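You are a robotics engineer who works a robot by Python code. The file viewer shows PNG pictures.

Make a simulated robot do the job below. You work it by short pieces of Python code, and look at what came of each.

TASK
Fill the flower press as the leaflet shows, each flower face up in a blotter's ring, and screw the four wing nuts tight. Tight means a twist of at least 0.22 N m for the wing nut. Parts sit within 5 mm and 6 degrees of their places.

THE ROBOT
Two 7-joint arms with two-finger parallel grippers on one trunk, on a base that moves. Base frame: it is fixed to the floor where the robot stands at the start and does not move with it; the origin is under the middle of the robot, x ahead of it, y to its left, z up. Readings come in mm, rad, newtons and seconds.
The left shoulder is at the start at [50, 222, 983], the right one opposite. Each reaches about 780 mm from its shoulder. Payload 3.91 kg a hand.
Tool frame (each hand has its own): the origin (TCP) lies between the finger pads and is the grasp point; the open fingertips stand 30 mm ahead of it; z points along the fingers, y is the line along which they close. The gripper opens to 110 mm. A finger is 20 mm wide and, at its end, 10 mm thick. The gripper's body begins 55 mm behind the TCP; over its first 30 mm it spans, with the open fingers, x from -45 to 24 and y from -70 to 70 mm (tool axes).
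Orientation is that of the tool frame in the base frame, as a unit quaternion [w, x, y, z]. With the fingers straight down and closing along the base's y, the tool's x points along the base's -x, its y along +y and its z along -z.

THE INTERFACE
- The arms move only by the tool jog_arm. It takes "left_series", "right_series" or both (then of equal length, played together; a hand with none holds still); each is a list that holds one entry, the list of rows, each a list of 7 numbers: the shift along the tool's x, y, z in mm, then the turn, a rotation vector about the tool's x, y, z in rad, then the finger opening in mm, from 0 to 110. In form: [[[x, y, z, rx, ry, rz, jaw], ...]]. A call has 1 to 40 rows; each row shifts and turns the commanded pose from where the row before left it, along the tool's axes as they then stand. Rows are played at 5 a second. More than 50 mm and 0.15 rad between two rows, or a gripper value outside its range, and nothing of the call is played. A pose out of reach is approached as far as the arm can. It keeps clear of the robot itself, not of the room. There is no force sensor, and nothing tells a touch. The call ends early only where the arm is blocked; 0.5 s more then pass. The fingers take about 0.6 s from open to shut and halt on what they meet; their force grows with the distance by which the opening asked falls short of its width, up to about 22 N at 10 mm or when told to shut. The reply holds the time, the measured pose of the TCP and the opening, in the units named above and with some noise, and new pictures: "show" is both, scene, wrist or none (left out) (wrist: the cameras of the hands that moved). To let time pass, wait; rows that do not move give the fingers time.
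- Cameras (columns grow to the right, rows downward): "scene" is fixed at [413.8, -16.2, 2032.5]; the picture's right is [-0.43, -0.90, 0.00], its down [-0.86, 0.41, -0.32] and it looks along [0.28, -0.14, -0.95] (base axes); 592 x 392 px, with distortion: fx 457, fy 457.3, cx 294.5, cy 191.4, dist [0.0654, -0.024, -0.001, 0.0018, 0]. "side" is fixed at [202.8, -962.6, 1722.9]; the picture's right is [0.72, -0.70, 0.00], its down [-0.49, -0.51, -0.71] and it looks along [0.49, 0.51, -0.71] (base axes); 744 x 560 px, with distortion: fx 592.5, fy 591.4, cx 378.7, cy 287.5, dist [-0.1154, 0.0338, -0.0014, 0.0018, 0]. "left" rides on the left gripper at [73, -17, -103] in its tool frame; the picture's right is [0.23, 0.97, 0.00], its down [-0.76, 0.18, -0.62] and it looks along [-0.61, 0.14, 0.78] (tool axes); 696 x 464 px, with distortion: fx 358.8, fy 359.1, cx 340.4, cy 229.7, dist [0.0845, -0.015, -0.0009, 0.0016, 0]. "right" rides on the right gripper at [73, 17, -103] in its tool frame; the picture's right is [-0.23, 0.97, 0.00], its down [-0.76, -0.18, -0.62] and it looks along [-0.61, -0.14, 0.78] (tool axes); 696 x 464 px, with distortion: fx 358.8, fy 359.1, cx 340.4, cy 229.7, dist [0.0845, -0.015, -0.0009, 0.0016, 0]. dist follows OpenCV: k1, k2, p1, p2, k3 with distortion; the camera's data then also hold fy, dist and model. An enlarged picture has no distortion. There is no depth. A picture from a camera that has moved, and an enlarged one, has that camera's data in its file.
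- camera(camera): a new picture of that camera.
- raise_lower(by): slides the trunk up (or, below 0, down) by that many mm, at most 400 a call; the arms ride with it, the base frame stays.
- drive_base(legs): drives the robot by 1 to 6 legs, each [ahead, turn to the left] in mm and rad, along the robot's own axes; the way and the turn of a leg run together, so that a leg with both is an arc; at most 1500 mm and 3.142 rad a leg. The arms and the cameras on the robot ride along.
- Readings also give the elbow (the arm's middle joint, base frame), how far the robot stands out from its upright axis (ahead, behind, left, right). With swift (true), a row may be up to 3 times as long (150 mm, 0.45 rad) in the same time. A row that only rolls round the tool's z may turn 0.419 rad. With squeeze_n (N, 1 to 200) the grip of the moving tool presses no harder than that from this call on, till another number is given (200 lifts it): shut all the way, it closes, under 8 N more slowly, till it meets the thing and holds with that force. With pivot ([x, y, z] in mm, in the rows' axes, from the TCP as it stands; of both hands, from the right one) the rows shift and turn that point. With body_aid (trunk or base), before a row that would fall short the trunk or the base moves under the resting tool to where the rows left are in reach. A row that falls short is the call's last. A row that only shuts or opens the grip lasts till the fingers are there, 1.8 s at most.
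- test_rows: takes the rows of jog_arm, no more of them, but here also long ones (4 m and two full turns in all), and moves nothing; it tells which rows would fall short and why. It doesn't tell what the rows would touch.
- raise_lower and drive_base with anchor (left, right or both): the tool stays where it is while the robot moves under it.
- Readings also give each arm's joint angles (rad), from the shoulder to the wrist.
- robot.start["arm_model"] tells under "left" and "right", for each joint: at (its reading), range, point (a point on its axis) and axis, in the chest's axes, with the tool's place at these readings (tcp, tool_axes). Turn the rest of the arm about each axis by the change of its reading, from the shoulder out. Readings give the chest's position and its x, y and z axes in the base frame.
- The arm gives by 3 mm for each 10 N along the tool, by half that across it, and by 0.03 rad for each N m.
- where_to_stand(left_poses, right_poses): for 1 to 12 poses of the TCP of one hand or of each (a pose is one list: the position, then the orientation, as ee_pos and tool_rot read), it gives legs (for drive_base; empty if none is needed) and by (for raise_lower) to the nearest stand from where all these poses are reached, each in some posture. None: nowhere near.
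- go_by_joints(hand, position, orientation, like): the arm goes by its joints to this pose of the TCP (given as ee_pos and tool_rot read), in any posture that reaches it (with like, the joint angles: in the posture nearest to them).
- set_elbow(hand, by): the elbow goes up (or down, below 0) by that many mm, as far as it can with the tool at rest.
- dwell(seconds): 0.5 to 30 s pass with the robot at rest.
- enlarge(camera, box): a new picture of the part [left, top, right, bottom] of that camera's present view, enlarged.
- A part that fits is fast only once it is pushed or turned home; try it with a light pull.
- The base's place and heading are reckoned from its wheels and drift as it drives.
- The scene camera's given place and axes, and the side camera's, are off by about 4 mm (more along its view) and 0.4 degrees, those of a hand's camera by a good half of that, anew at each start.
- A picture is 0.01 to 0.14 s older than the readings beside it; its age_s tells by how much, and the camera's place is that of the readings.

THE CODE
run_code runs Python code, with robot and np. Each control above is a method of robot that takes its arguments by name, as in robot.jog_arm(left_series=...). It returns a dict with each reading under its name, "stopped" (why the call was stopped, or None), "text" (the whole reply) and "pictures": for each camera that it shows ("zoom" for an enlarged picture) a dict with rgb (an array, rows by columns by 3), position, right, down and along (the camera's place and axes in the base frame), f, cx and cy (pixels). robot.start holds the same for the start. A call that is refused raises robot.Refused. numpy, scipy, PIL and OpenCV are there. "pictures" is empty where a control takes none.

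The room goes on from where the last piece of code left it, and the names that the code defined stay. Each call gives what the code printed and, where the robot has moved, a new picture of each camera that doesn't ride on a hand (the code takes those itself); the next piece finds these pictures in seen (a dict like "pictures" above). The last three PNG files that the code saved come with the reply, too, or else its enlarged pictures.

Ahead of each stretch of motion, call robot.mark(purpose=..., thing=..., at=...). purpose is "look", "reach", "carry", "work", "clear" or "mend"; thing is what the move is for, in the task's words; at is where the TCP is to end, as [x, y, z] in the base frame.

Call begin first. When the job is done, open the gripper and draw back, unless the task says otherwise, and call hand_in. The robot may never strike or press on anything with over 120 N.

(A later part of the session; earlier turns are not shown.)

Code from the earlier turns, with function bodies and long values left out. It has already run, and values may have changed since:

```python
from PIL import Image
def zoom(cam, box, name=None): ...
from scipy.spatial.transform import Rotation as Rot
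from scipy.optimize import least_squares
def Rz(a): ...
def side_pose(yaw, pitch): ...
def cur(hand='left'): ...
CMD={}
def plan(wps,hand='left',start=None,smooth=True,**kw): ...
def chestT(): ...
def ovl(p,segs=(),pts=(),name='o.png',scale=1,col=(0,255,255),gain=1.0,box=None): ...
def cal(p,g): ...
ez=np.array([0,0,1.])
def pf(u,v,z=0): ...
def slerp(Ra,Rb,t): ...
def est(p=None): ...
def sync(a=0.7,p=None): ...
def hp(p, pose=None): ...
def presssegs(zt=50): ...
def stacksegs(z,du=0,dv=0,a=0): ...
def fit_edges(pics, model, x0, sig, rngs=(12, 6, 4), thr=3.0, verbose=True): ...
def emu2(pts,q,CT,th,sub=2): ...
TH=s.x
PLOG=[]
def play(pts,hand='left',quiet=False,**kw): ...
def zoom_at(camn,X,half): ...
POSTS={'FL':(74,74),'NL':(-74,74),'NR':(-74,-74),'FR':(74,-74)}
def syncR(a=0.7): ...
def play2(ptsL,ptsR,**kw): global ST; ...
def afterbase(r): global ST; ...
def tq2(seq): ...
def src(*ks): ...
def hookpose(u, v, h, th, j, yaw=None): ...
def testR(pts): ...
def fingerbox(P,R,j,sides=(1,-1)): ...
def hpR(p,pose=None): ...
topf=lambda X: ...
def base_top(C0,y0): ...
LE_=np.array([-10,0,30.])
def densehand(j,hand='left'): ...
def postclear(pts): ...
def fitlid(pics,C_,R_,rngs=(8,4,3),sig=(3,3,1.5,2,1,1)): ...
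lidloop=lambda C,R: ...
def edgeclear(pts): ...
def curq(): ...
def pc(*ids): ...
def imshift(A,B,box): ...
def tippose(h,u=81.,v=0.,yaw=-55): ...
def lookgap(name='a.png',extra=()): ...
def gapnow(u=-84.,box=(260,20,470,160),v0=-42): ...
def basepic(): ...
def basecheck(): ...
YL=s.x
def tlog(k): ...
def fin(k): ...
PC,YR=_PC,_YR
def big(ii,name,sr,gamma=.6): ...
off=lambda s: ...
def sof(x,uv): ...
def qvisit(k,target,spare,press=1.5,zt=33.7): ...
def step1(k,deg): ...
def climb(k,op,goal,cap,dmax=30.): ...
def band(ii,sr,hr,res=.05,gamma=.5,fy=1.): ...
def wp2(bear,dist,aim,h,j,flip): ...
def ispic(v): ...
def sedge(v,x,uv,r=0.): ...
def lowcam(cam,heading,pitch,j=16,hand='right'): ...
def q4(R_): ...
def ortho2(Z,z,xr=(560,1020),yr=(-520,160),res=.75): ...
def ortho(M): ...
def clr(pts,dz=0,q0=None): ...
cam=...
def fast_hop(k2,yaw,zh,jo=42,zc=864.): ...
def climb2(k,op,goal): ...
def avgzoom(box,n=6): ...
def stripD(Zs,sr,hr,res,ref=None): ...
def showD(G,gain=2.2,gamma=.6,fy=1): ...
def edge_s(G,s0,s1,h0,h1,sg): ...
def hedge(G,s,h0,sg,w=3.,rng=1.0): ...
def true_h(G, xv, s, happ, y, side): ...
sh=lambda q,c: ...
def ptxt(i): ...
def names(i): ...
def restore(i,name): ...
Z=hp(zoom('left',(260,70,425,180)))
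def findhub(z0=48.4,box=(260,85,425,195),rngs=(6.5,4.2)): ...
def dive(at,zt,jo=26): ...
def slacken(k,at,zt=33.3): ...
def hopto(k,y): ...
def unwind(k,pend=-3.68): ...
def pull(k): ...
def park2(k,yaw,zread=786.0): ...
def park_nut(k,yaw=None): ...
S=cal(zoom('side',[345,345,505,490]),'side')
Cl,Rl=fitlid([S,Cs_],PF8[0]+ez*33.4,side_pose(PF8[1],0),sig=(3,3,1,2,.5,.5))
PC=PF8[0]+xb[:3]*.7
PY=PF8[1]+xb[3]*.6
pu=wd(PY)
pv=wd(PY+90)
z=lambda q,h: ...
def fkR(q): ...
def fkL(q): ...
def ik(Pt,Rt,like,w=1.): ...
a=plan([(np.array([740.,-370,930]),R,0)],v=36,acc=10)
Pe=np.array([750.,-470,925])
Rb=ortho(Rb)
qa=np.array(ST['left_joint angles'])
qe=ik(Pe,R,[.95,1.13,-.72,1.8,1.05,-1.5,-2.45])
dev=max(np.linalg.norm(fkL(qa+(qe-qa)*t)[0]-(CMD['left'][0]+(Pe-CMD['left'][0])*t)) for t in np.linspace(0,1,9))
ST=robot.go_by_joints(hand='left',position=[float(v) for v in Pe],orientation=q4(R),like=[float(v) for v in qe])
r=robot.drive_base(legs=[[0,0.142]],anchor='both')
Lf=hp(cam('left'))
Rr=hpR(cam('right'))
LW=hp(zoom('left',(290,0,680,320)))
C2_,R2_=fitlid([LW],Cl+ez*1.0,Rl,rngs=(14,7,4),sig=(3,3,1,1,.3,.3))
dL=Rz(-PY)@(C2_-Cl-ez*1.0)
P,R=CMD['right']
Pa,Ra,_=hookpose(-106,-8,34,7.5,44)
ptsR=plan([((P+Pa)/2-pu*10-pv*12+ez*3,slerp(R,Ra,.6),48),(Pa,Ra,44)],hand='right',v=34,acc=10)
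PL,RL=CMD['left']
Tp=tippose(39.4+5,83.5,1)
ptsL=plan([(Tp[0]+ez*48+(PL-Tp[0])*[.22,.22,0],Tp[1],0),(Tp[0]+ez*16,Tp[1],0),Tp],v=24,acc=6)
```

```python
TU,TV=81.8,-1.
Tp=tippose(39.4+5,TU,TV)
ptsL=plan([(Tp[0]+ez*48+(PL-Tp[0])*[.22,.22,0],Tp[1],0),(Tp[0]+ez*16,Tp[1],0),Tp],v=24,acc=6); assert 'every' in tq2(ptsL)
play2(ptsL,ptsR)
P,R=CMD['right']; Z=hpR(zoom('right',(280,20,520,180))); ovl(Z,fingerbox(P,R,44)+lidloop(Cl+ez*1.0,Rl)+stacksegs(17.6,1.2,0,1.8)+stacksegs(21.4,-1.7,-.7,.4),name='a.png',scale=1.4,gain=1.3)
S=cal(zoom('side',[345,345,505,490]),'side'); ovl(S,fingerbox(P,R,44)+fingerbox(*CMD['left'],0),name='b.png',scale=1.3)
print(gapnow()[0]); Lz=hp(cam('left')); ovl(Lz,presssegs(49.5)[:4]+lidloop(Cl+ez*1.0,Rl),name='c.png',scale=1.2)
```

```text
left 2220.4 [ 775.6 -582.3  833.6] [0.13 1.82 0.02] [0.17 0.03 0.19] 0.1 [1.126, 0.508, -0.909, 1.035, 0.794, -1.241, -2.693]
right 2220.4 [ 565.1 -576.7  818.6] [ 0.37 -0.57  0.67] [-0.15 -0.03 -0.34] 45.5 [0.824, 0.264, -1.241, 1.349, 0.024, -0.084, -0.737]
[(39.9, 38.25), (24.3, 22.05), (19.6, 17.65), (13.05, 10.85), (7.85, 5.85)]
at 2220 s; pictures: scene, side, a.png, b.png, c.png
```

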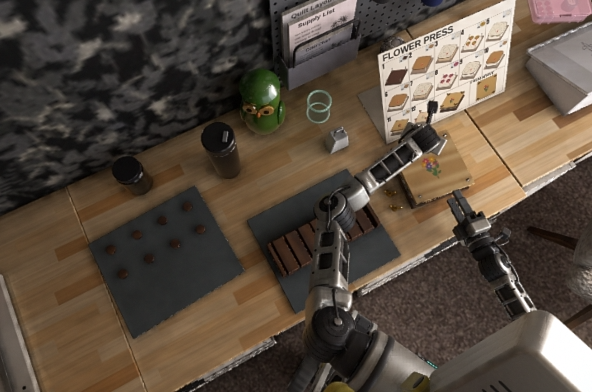

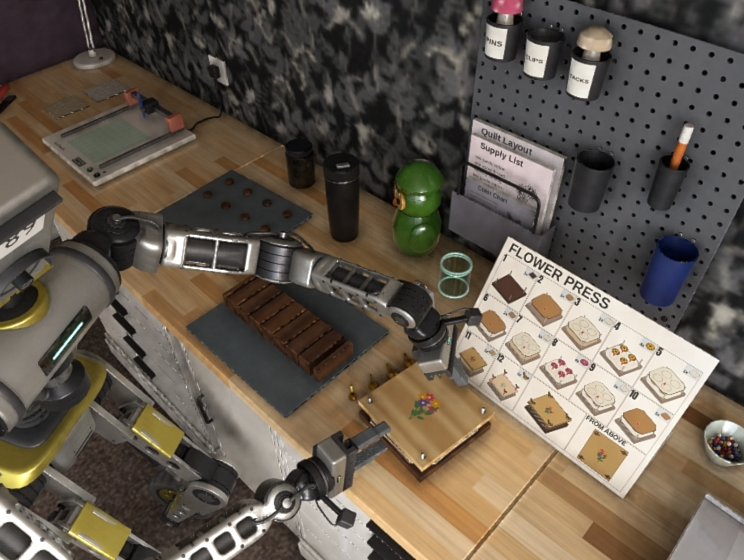

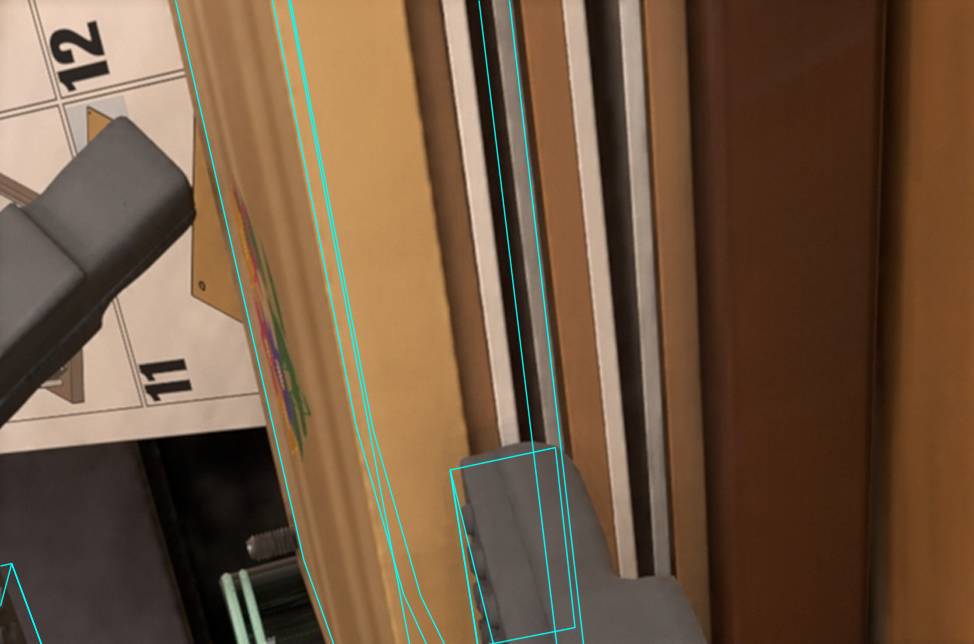

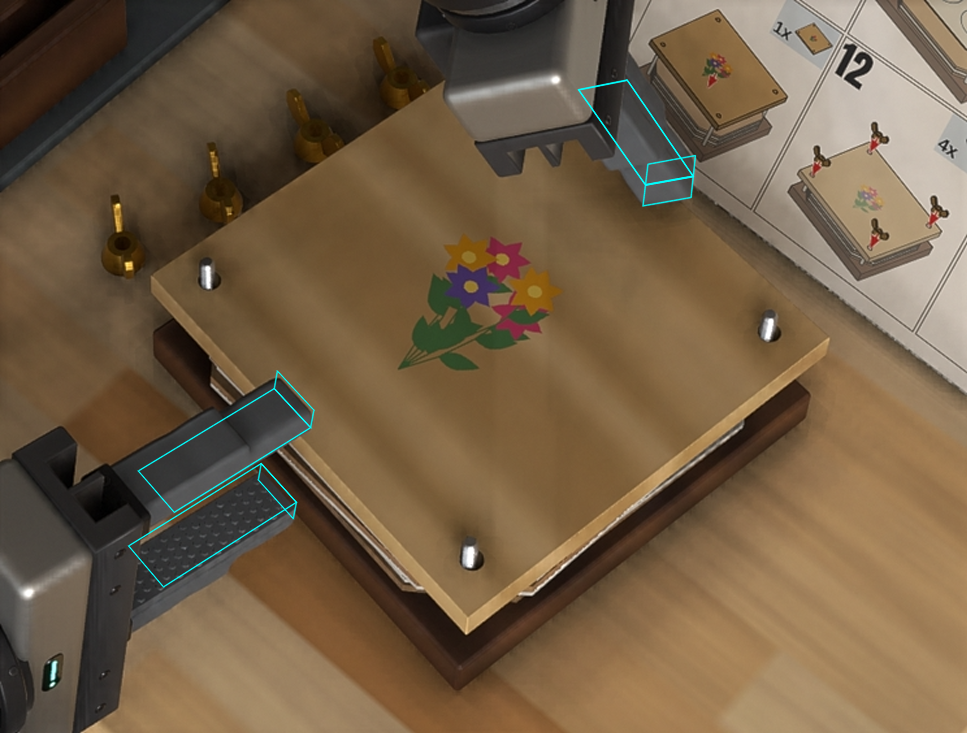

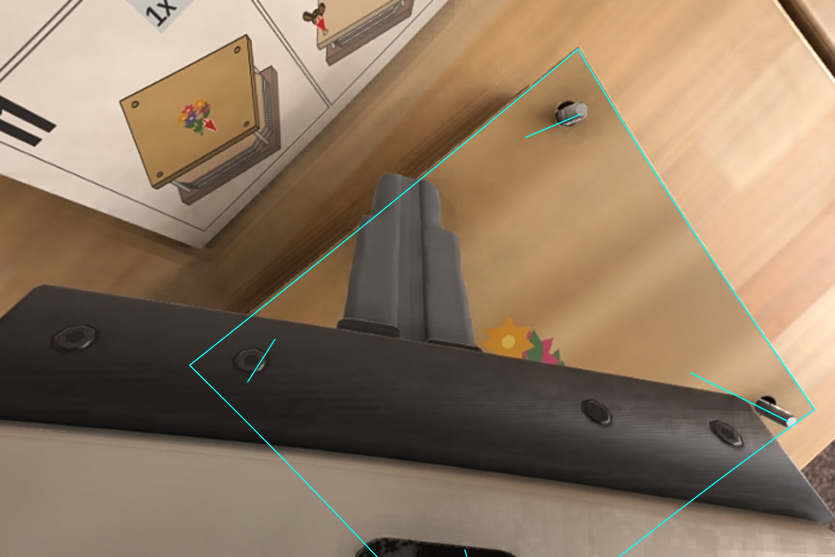

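```python
print(PC,PY,TU,TV,YL,YR)
print(topf(CMD['left'][0]+CMD['left'][1]@LE_), topf(CMD['right'][0]))
Z=lookgap(); S=cal(zoom('side',[345,335,505,490]),'side'); ovl(S,presssegs(49.5)+fingerbox(*CMD['left'],0)+fingerbox(*CMD['right'],45.5),name='b.png',scale=1.3)
Image.fromarray(robot.camera(camera='side')['pictures']['side']['rgb']).save('c.png')
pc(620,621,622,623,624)
```

```text
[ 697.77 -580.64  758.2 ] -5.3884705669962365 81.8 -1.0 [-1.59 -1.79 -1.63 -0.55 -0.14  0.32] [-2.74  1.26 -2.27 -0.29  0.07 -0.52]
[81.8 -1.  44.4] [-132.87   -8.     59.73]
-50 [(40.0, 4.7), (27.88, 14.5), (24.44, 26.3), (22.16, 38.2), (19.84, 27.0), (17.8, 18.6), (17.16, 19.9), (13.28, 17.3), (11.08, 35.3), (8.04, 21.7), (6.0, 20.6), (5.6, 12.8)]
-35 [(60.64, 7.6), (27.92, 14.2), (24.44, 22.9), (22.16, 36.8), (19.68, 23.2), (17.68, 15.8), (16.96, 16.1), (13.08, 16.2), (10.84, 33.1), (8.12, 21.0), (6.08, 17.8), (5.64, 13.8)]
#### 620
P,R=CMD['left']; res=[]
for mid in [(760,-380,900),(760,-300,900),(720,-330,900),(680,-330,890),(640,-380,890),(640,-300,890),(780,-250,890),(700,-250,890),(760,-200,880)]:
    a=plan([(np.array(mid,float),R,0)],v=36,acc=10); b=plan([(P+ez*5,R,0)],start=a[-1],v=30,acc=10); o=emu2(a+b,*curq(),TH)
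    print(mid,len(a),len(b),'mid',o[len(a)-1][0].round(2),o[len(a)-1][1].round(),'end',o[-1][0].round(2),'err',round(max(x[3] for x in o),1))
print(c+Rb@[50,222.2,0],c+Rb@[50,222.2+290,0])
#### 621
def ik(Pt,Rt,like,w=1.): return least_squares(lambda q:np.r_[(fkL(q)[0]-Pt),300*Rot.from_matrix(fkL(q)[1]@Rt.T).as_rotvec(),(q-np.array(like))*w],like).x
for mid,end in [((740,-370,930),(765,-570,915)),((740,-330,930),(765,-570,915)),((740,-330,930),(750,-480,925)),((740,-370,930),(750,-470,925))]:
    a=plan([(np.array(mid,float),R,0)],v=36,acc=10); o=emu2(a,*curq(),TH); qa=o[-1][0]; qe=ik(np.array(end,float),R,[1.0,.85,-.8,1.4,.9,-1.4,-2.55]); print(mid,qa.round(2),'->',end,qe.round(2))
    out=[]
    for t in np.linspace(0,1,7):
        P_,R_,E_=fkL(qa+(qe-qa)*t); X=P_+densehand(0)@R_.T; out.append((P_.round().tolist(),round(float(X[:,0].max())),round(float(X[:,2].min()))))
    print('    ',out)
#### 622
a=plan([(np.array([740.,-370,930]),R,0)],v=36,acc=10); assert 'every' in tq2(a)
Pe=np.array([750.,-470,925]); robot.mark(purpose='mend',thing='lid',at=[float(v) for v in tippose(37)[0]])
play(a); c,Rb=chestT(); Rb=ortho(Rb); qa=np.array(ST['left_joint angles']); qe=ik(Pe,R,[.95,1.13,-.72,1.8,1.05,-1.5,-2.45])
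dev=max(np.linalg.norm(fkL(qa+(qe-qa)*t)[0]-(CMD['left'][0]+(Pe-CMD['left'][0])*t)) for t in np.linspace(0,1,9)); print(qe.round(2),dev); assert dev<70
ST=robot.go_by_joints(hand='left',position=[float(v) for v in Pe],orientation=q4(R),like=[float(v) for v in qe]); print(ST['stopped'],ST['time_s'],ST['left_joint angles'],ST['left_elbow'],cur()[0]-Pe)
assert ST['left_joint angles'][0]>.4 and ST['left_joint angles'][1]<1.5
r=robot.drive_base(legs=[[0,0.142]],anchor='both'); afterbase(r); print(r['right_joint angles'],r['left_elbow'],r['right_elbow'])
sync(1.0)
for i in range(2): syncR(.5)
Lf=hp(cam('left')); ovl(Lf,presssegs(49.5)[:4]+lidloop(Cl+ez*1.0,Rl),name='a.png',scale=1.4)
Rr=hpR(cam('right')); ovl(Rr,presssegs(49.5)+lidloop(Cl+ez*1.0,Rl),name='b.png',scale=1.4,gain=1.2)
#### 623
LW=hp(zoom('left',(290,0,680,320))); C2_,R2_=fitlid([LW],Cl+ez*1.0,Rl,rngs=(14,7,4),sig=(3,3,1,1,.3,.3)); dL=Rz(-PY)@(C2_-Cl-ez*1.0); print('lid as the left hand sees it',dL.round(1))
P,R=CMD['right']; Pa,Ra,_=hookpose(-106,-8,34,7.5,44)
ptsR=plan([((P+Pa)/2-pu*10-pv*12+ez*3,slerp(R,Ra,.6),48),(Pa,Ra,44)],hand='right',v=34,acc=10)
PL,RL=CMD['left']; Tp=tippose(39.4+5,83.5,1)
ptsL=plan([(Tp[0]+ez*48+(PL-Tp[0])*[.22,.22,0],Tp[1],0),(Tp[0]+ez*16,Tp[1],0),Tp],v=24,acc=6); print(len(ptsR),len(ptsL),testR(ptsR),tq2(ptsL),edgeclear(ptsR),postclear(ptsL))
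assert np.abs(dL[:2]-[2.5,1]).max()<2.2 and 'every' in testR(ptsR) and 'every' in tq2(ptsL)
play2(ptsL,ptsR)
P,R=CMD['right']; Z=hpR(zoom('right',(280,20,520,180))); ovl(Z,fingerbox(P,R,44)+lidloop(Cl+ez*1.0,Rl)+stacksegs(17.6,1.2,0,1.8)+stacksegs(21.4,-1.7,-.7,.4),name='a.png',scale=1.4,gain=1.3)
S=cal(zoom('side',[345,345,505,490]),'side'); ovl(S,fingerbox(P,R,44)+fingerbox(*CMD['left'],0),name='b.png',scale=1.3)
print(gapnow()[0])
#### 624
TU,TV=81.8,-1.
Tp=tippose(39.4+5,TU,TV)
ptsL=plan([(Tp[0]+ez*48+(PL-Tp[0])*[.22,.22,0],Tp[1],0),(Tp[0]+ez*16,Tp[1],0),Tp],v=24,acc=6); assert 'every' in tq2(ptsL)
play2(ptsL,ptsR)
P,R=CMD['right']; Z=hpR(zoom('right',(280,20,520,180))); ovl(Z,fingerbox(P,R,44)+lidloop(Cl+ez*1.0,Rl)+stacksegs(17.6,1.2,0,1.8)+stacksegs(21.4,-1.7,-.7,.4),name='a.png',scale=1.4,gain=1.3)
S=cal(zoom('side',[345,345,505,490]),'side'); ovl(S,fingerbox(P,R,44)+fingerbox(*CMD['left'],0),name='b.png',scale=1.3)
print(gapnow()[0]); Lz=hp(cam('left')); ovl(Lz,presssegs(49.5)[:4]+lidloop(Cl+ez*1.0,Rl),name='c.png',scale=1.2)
at 2220 s; pictures: a.png, b.png, c.png
```

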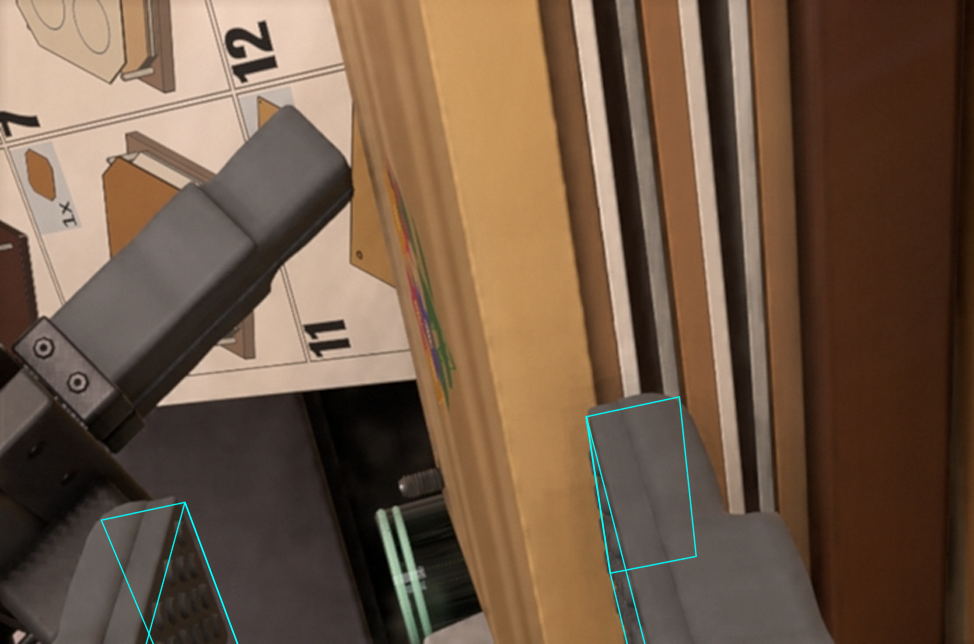

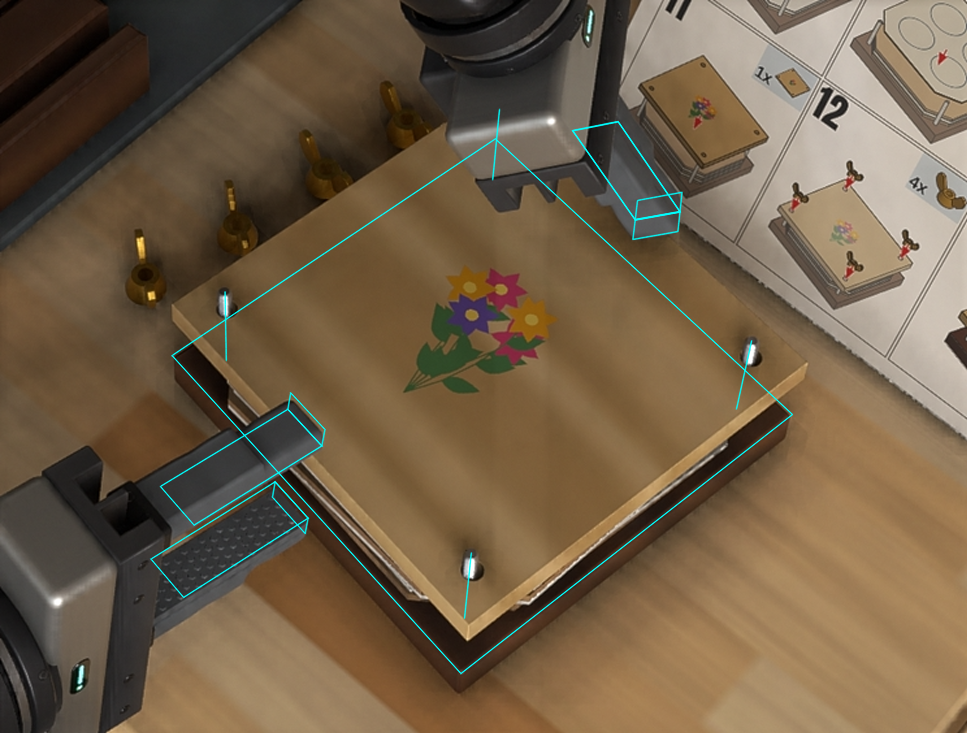

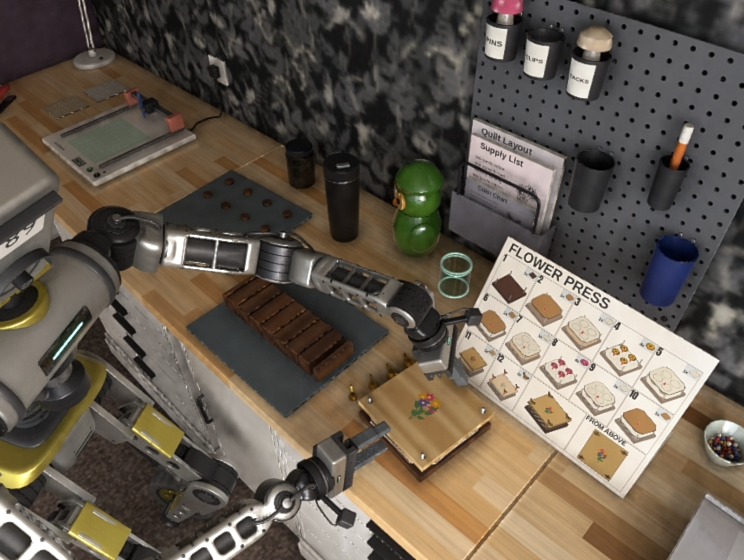

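```python
P,R=CMD['right']; CMD['right']=(P-ez*1.2,R)
BP0=basepic()
robot.mark(purpose='mend',thing='lid',at=[float(v) for v in tippose(31.9,TU,TV)[0]])
play([tippose(h,TU,TV) for h in(42.5,40.8,39.6,38.6,37.7,37.0,36.4,35.9,35.3,34.8)])
Z=lookgap(); basecheck(); S=cal(zoom('side',[345,335,505,490]),'side'); C2_,R2_=fitlid([S],pf(0,0,38),side_pose(PY-.8,5),rngs=(14,7,4),sig=(1,1,3,.5,3,.5)); ovl(S,lidloop(C2_,R2_),name='b.png',scale=1.3); print(gapnow()[0])
```

```text
t=2222.5 P [ 775.9 -583.6  829.8] dP [0.43 0.52 5.82] dR [-0.12 -0.23  0.26] jaw 0.1 q [ 1.12  0.51 -0.91  1.02  0.79 -1.22 -2.69] elb [ 651. -229.  963.] chest z 1072.3
-50 [(46.8, 5.5), (31.28, 15.7), (27.76, 24.7), (25.44, 46.4), (23.76, 14.1), (19.64, 18.7), (17.68, 18.0), (17.08, 17.1), (13.16, 17.4), (10.96, 37.2), (8.8, 4.4), (6.64, 19.2)]
-35 [(60.04, 6.1), (59.28, 9.2), (31.32, 15.5), (27.76, 21.7), (25.44, 46.3), (24.04, 6.2), (19.52, 17.9), (17.56, 15.5), (16.92, 14.7), (13.0, 16.2), (10.8, 30.2), (6.72, 17.9)]
base shift px (np.int64(1), np.int64(-17), 0.76)
fit [ 0.   -1.76 -2.57  0.75  3.56 -0.04] n [152] med 0.57
lid [ 697.77 -582.4   793.63] yaw -5.44 tilt 1.44 roll -0.04
[(42.25, 40.7), (26.55, 24.3), (20.05, 18.1), (13.55, 11.4), (6.4, 4.4)]
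at 2225 s; pictures: scene, side, a.png, b.png
```

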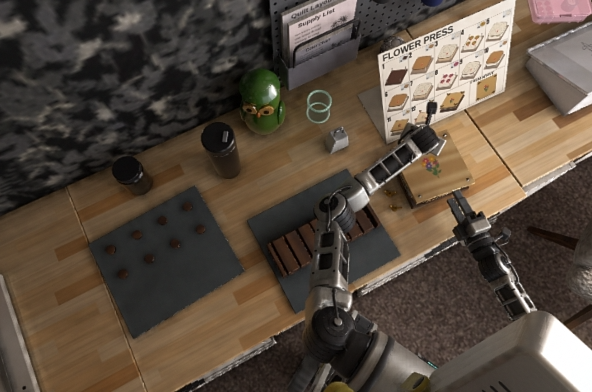

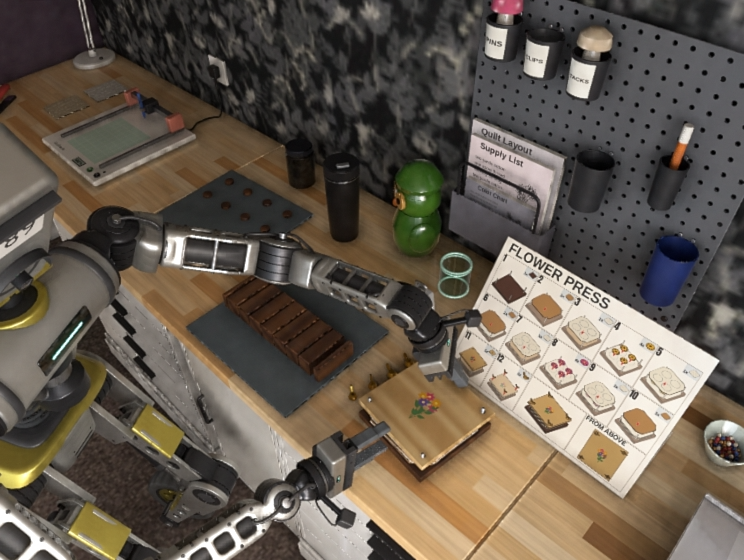

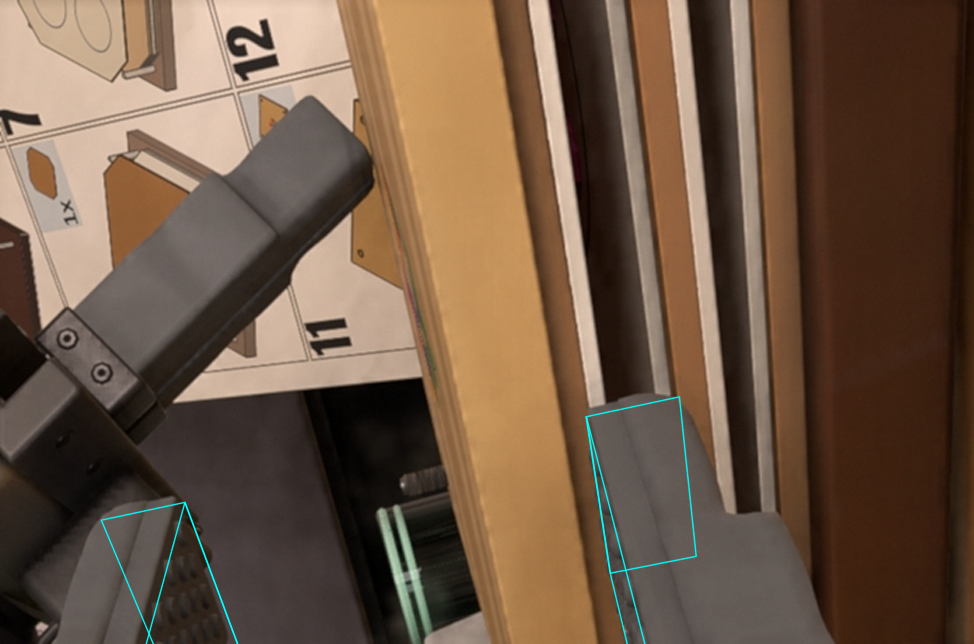

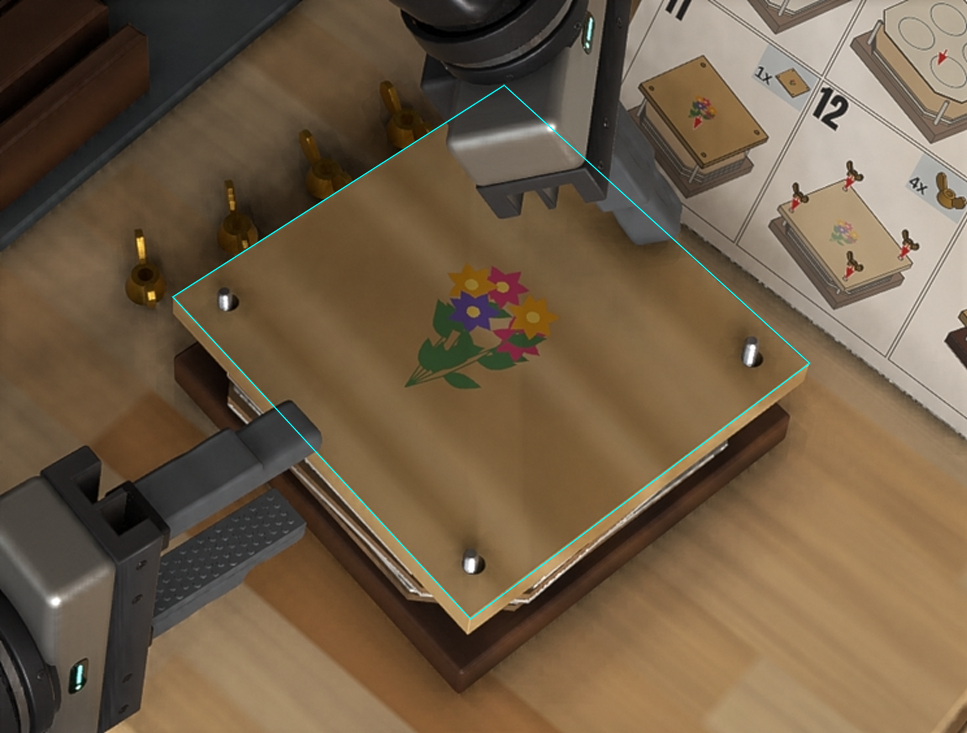

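```python
B1=basepic(); Image.fromarray(np.hstack([BP0,B1])).save('a.png'); print(BP0.shape); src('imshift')
print([ (np.round(p[2]['left_ee_pos'],1) if 'left_ee_pos' in p[2] else None) for p in PLOG[-2:]]); print(list(ST.keys()))
xb=fit_edges([S],base_top(PC,PY),[0,0,0,0],(3,3,.01,1.5),rngs=(6,4,3))
print(est(cam('left'))[0]-CMD['left'][0])
```

```text
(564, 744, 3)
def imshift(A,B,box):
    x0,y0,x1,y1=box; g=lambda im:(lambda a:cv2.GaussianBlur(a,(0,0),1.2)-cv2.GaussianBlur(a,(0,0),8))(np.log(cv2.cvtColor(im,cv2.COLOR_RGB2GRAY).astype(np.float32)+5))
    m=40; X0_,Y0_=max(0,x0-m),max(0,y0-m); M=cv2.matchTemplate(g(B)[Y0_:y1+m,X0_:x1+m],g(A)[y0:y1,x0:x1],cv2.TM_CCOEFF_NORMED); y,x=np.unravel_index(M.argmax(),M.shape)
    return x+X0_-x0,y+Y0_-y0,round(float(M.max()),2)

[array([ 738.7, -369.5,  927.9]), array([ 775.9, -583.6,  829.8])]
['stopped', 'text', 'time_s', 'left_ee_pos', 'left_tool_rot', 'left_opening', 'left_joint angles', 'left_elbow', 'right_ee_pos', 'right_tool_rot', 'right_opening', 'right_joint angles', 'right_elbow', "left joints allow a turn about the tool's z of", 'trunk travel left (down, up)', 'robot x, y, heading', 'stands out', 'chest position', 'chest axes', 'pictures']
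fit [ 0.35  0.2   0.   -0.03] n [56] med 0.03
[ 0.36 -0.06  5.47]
at 2230 s; pictures: a.png
```

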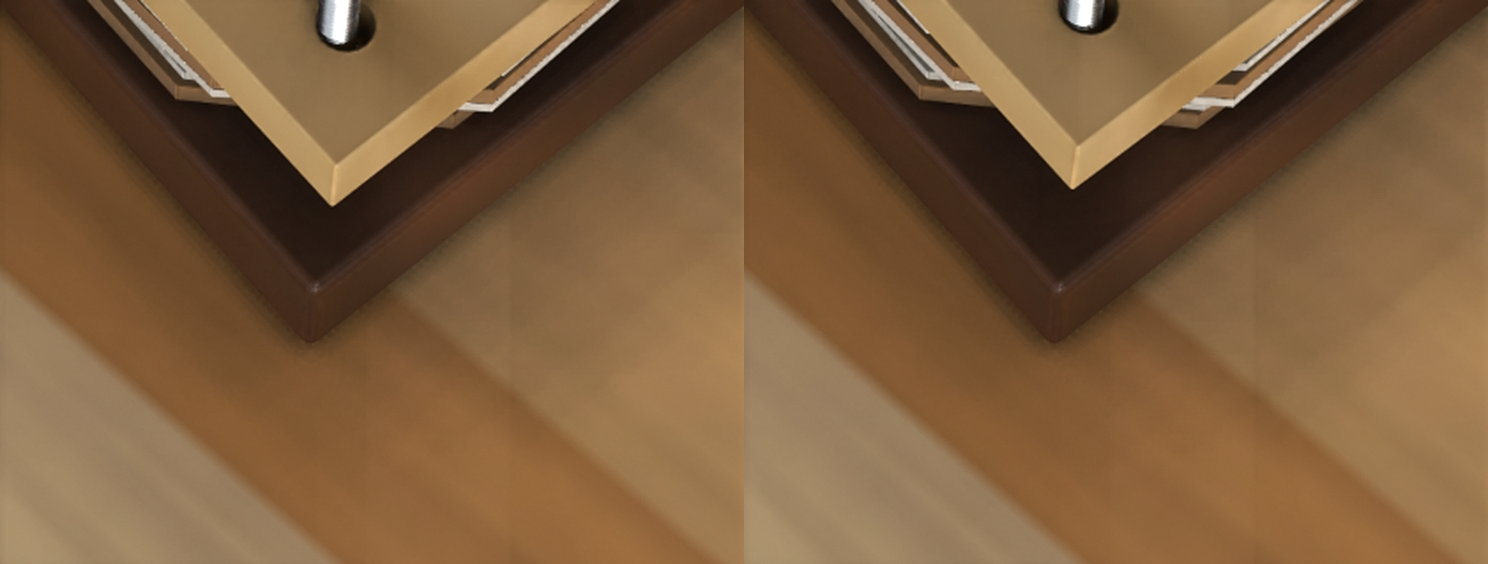

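```python
def basecheck(): s=imshift(BP0,basepic(),(215,262,420,400)); print('base shift px',s); return s
basecheck()
for i,(pts_,q0_,r_) in enumerate(PLOG):
    P_,R_,j_=pts_[-1]
    if j_==0 and 755<P_[0]<800 and -610<P_[1]<-560 and 795<P_[2]<840 and abs(R_[2,2]+.866)<.03: print(i,r_['time_s'],round(float((P_+R_@LE_)[2]-758.2),1),np.round(np.array(r_['left_ee_pos'])-P_,1),np.round(r_['left_joint angles'],2))
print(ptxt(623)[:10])
```

```text
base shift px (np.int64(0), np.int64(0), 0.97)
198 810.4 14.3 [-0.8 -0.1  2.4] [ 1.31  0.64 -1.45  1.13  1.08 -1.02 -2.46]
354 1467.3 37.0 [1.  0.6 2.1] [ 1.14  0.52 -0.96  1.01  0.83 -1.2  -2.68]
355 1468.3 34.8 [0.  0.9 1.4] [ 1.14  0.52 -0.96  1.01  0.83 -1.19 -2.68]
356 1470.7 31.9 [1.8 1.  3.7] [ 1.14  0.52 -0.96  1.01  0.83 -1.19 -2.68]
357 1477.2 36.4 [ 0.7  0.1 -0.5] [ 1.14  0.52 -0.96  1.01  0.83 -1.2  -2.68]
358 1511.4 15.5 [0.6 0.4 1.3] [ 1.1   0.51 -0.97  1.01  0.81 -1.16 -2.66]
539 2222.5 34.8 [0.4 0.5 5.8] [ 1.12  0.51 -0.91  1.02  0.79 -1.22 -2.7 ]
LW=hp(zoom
at 2233 s; pictures: 3135_zoom.png
```

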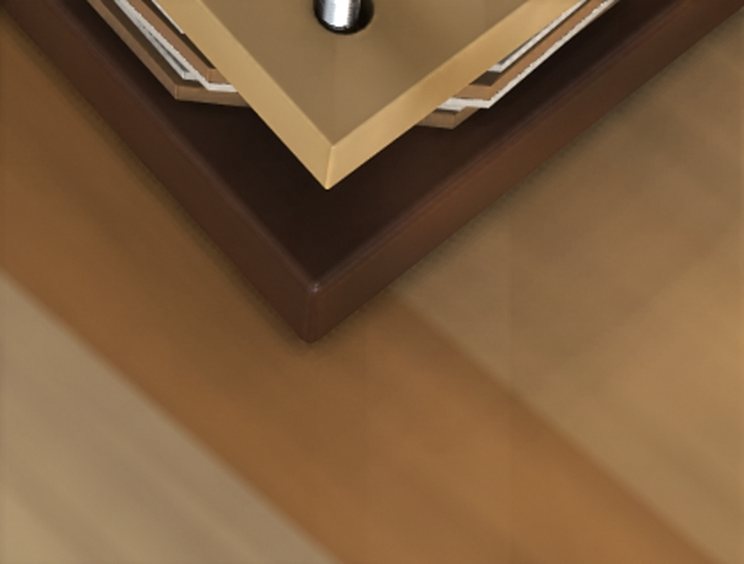

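```python
play([tippose(h,TU,TV) for h in(34.3,33.8,33.3,32.9)])
Z=lookgap(); basecheck(); print(gapnow()[0]); S=cal(zoom('side',[345,335,505,490]),'side'); Image.fromarray(S['rgb']).save('b.png')
```

```text
t=2233.4 P [ 775.7 -583.9  829.7] dP [0.23 0.22 7.62] dR [-0.32 -0.13  0.2 ] jaw 0.1 q [ 1.12  0.51 -0.91  1.02  0.79 -1.22 -2.69] elb [ 649. -225.  966.] chest z 1072.2
-50 [(46.64, 5.8), (31.04, 15.0), (27.48, 24.0), (25.12, 45.3), (24.56, 10.2), (24.24, 15.2), (20.4, 19.7), (18.4, 18.3), (17.84, 18.8), (13.92, 17.1), (11.72, 32.8), (6.44, 17.4)]
-35 [(59.92, 6.2), (59.64, 5.6), (59.16, 8.7), (31.04, 14.1), (27.44, 22.1), (25.12, 45.4), (20.28, 19.3), (18.28, 15.5), (17.68, 15.3), (13.76, 16.4), (11.56, 29.9), (6.52, 17.2)]
base shift px (np.int64(0), np.int64(0), 0.97)
[(29.5, 27.25), (22.1, 20.15), (15.7, 13.55), (6.35, 4.35)]
at 2235 s; pictures: scene, side, a.png, b.png
```

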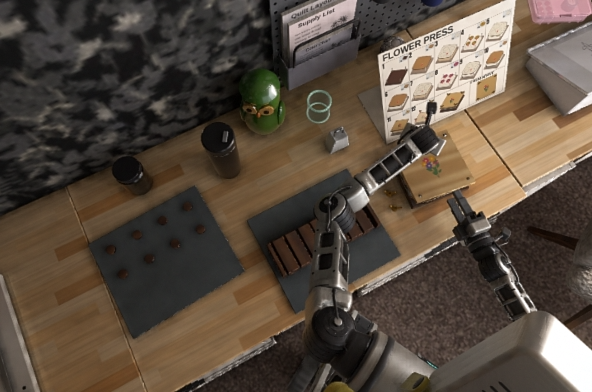

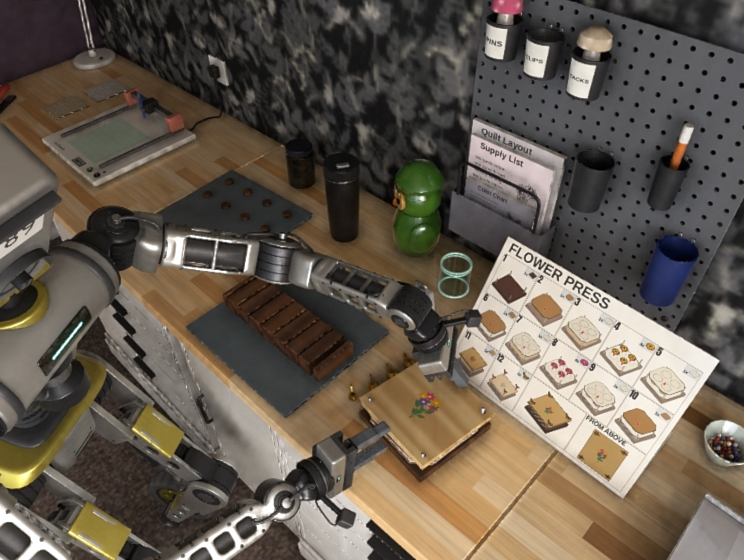

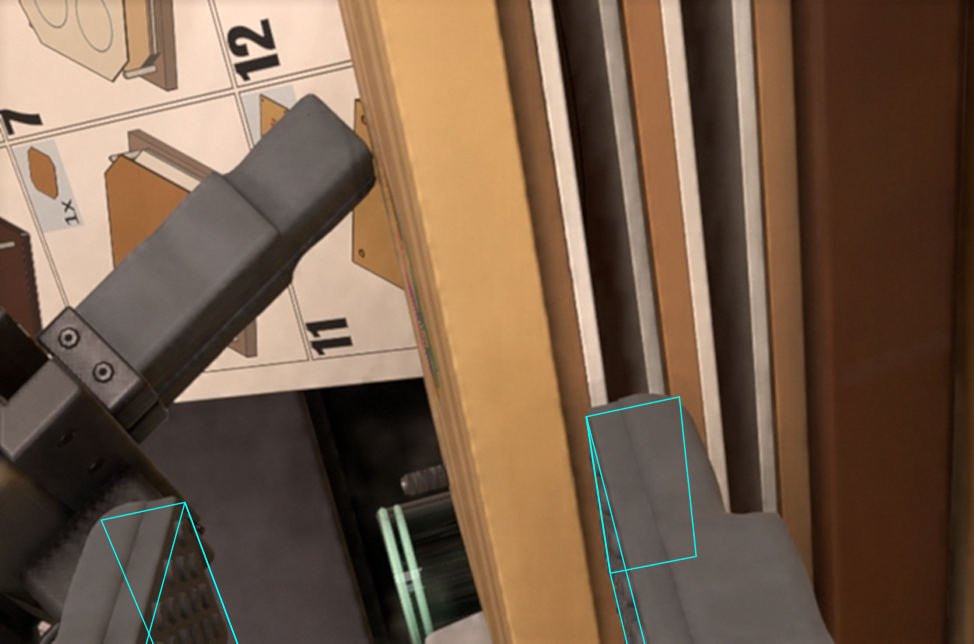

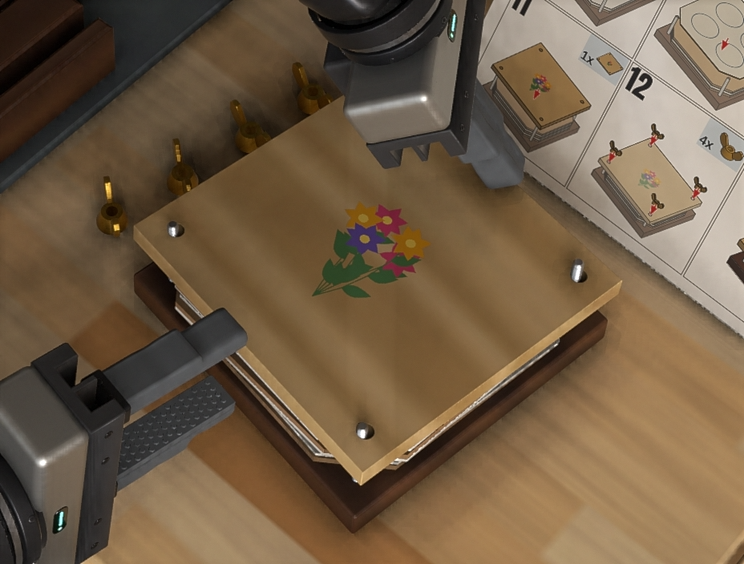

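```python
ims=[]
for k in('NL','NR','FR'):
    Zp=zoom_at('side',pf(*POSTS[k],44),9); ims.append(np.array(Image.fromarray(Zp['rgb']).resize((496,376))))
Image.fromarray(np.hstack(ims)).save('a.png')
Lz=hp(cam('left')); ovl(Lz,presssegs(49.5)[:4],name='b.png',scale=1.4,gain=1.2)
zoom('side',[380,270,520,410],'c.png'); print(gapnow()[0]); print(POSTS); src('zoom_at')
```

```text
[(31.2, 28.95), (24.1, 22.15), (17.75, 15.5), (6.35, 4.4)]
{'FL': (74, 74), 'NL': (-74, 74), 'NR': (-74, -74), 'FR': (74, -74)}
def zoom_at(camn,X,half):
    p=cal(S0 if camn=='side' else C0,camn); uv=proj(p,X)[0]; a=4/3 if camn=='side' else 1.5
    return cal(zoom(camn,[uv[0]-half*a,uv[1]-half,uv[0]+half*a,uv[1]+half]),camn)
at 2240 s; pictures: a.png, b.png, c.png
```

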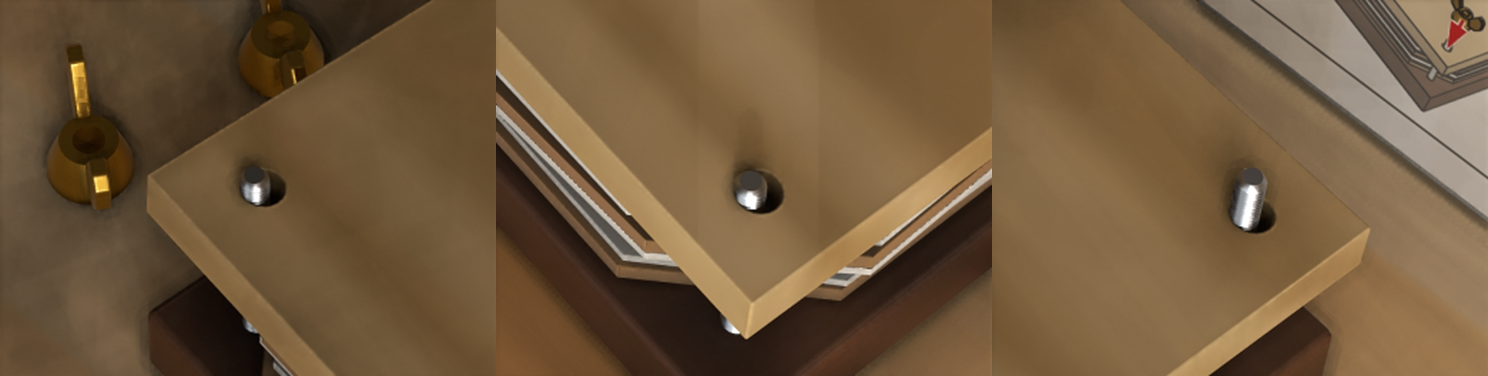

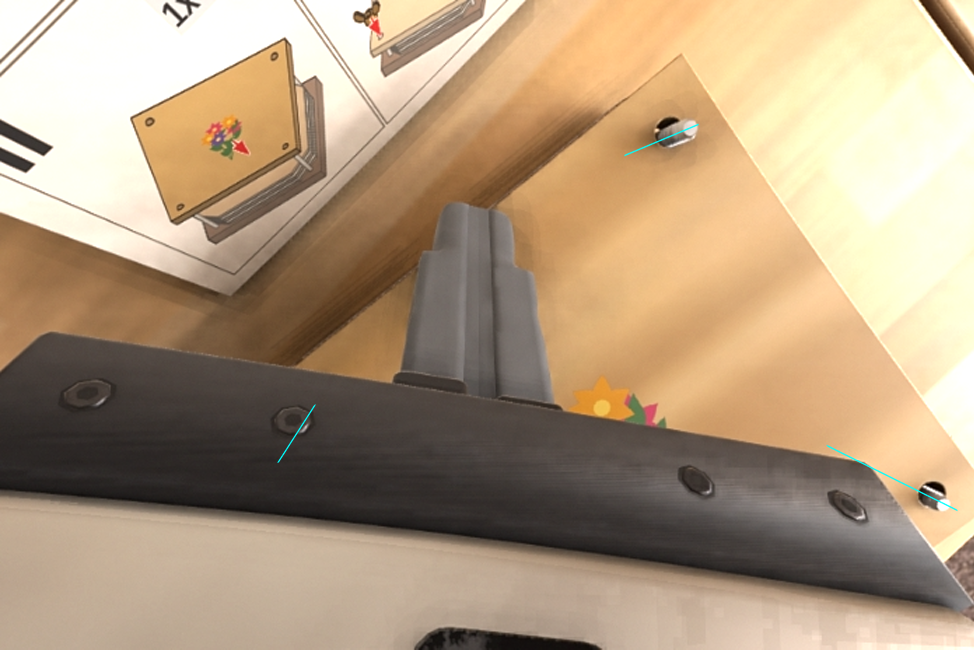

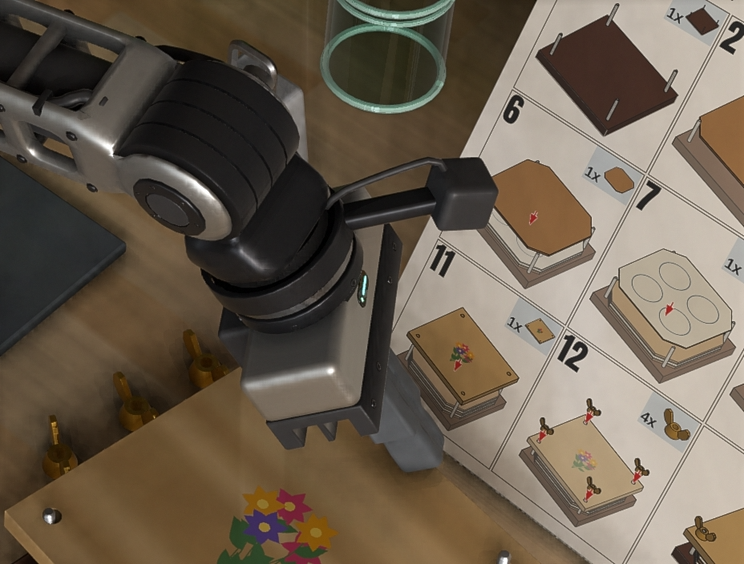

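```python
play([tippose(h,TU+du,TV+dv) for h,du,dv in((33.8,-.6,.2),(34.6,-1.4,.5),(35.1,-2.2,.8),(35.3,-3.0,1.1),(35.3,-3.4,1.2))])
def holes(name='c.png'):
    ims=[]
    for k in('NL','NR','FR'):
        Zp=zoom_at('side',pf(*POSTS[k],44),9); ims.append(np.array(Image.fromarray(Zp['rgb']).resize((496,376))))
    Image.fromarray(np.hstack(ims)).save(name)
Z=lookgap(); basecheck(); print(gapnow()[0]); holes(); print(gapnow()[0])
```

```text
t=2241.0 P [ 773.9 -583.5  829.2] dP [ 1.7  -0.89  4.72] dR [-0.08 -0.38  0.3 ] jaw 0.1 q [ 1.11  0.51 -0.91  1.05  0.78 -1.23 -2.68] elb [ 649. -224.  964.] chest z 1072.1
-50 [(60.0, 5.3), (32.24, 14.7), (28.6, 25.1), (26.32, 38.4), (23.64, 24.5), (21.64, 15.9), (21.2, 19.1), (17.24, 17.2), (15.04, 34.3), (13.4, 6.3), (12.96, 9.6), (6.76, 15.9)]
-35 [(60.12, 5.3), (59.36, 8.9), (32.2, 16.0), (28.6, 21.6), (26.28, 37.5), (23.52, 23.1), (21.48, 15.4), (21.04, 18.0), (17.08, 16.2), (14.84, 32.5), (13.04, 7.3), (6.84, 16.7)]
base shift px (np.int64(0), np.int64(0), 0.97)
[(44.8, 42.7), (28.5, 26.25), (23.45, 21.5), (17.05, 14.85), (6.55, 4.6)]
[(44.8, 42.15), (28.5, 26.2), (23.45, 21.5), (17.05, 14.85), (6.55, 4.6)]
at 2241 s; pictures: scene, side, a.png, c.png
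```

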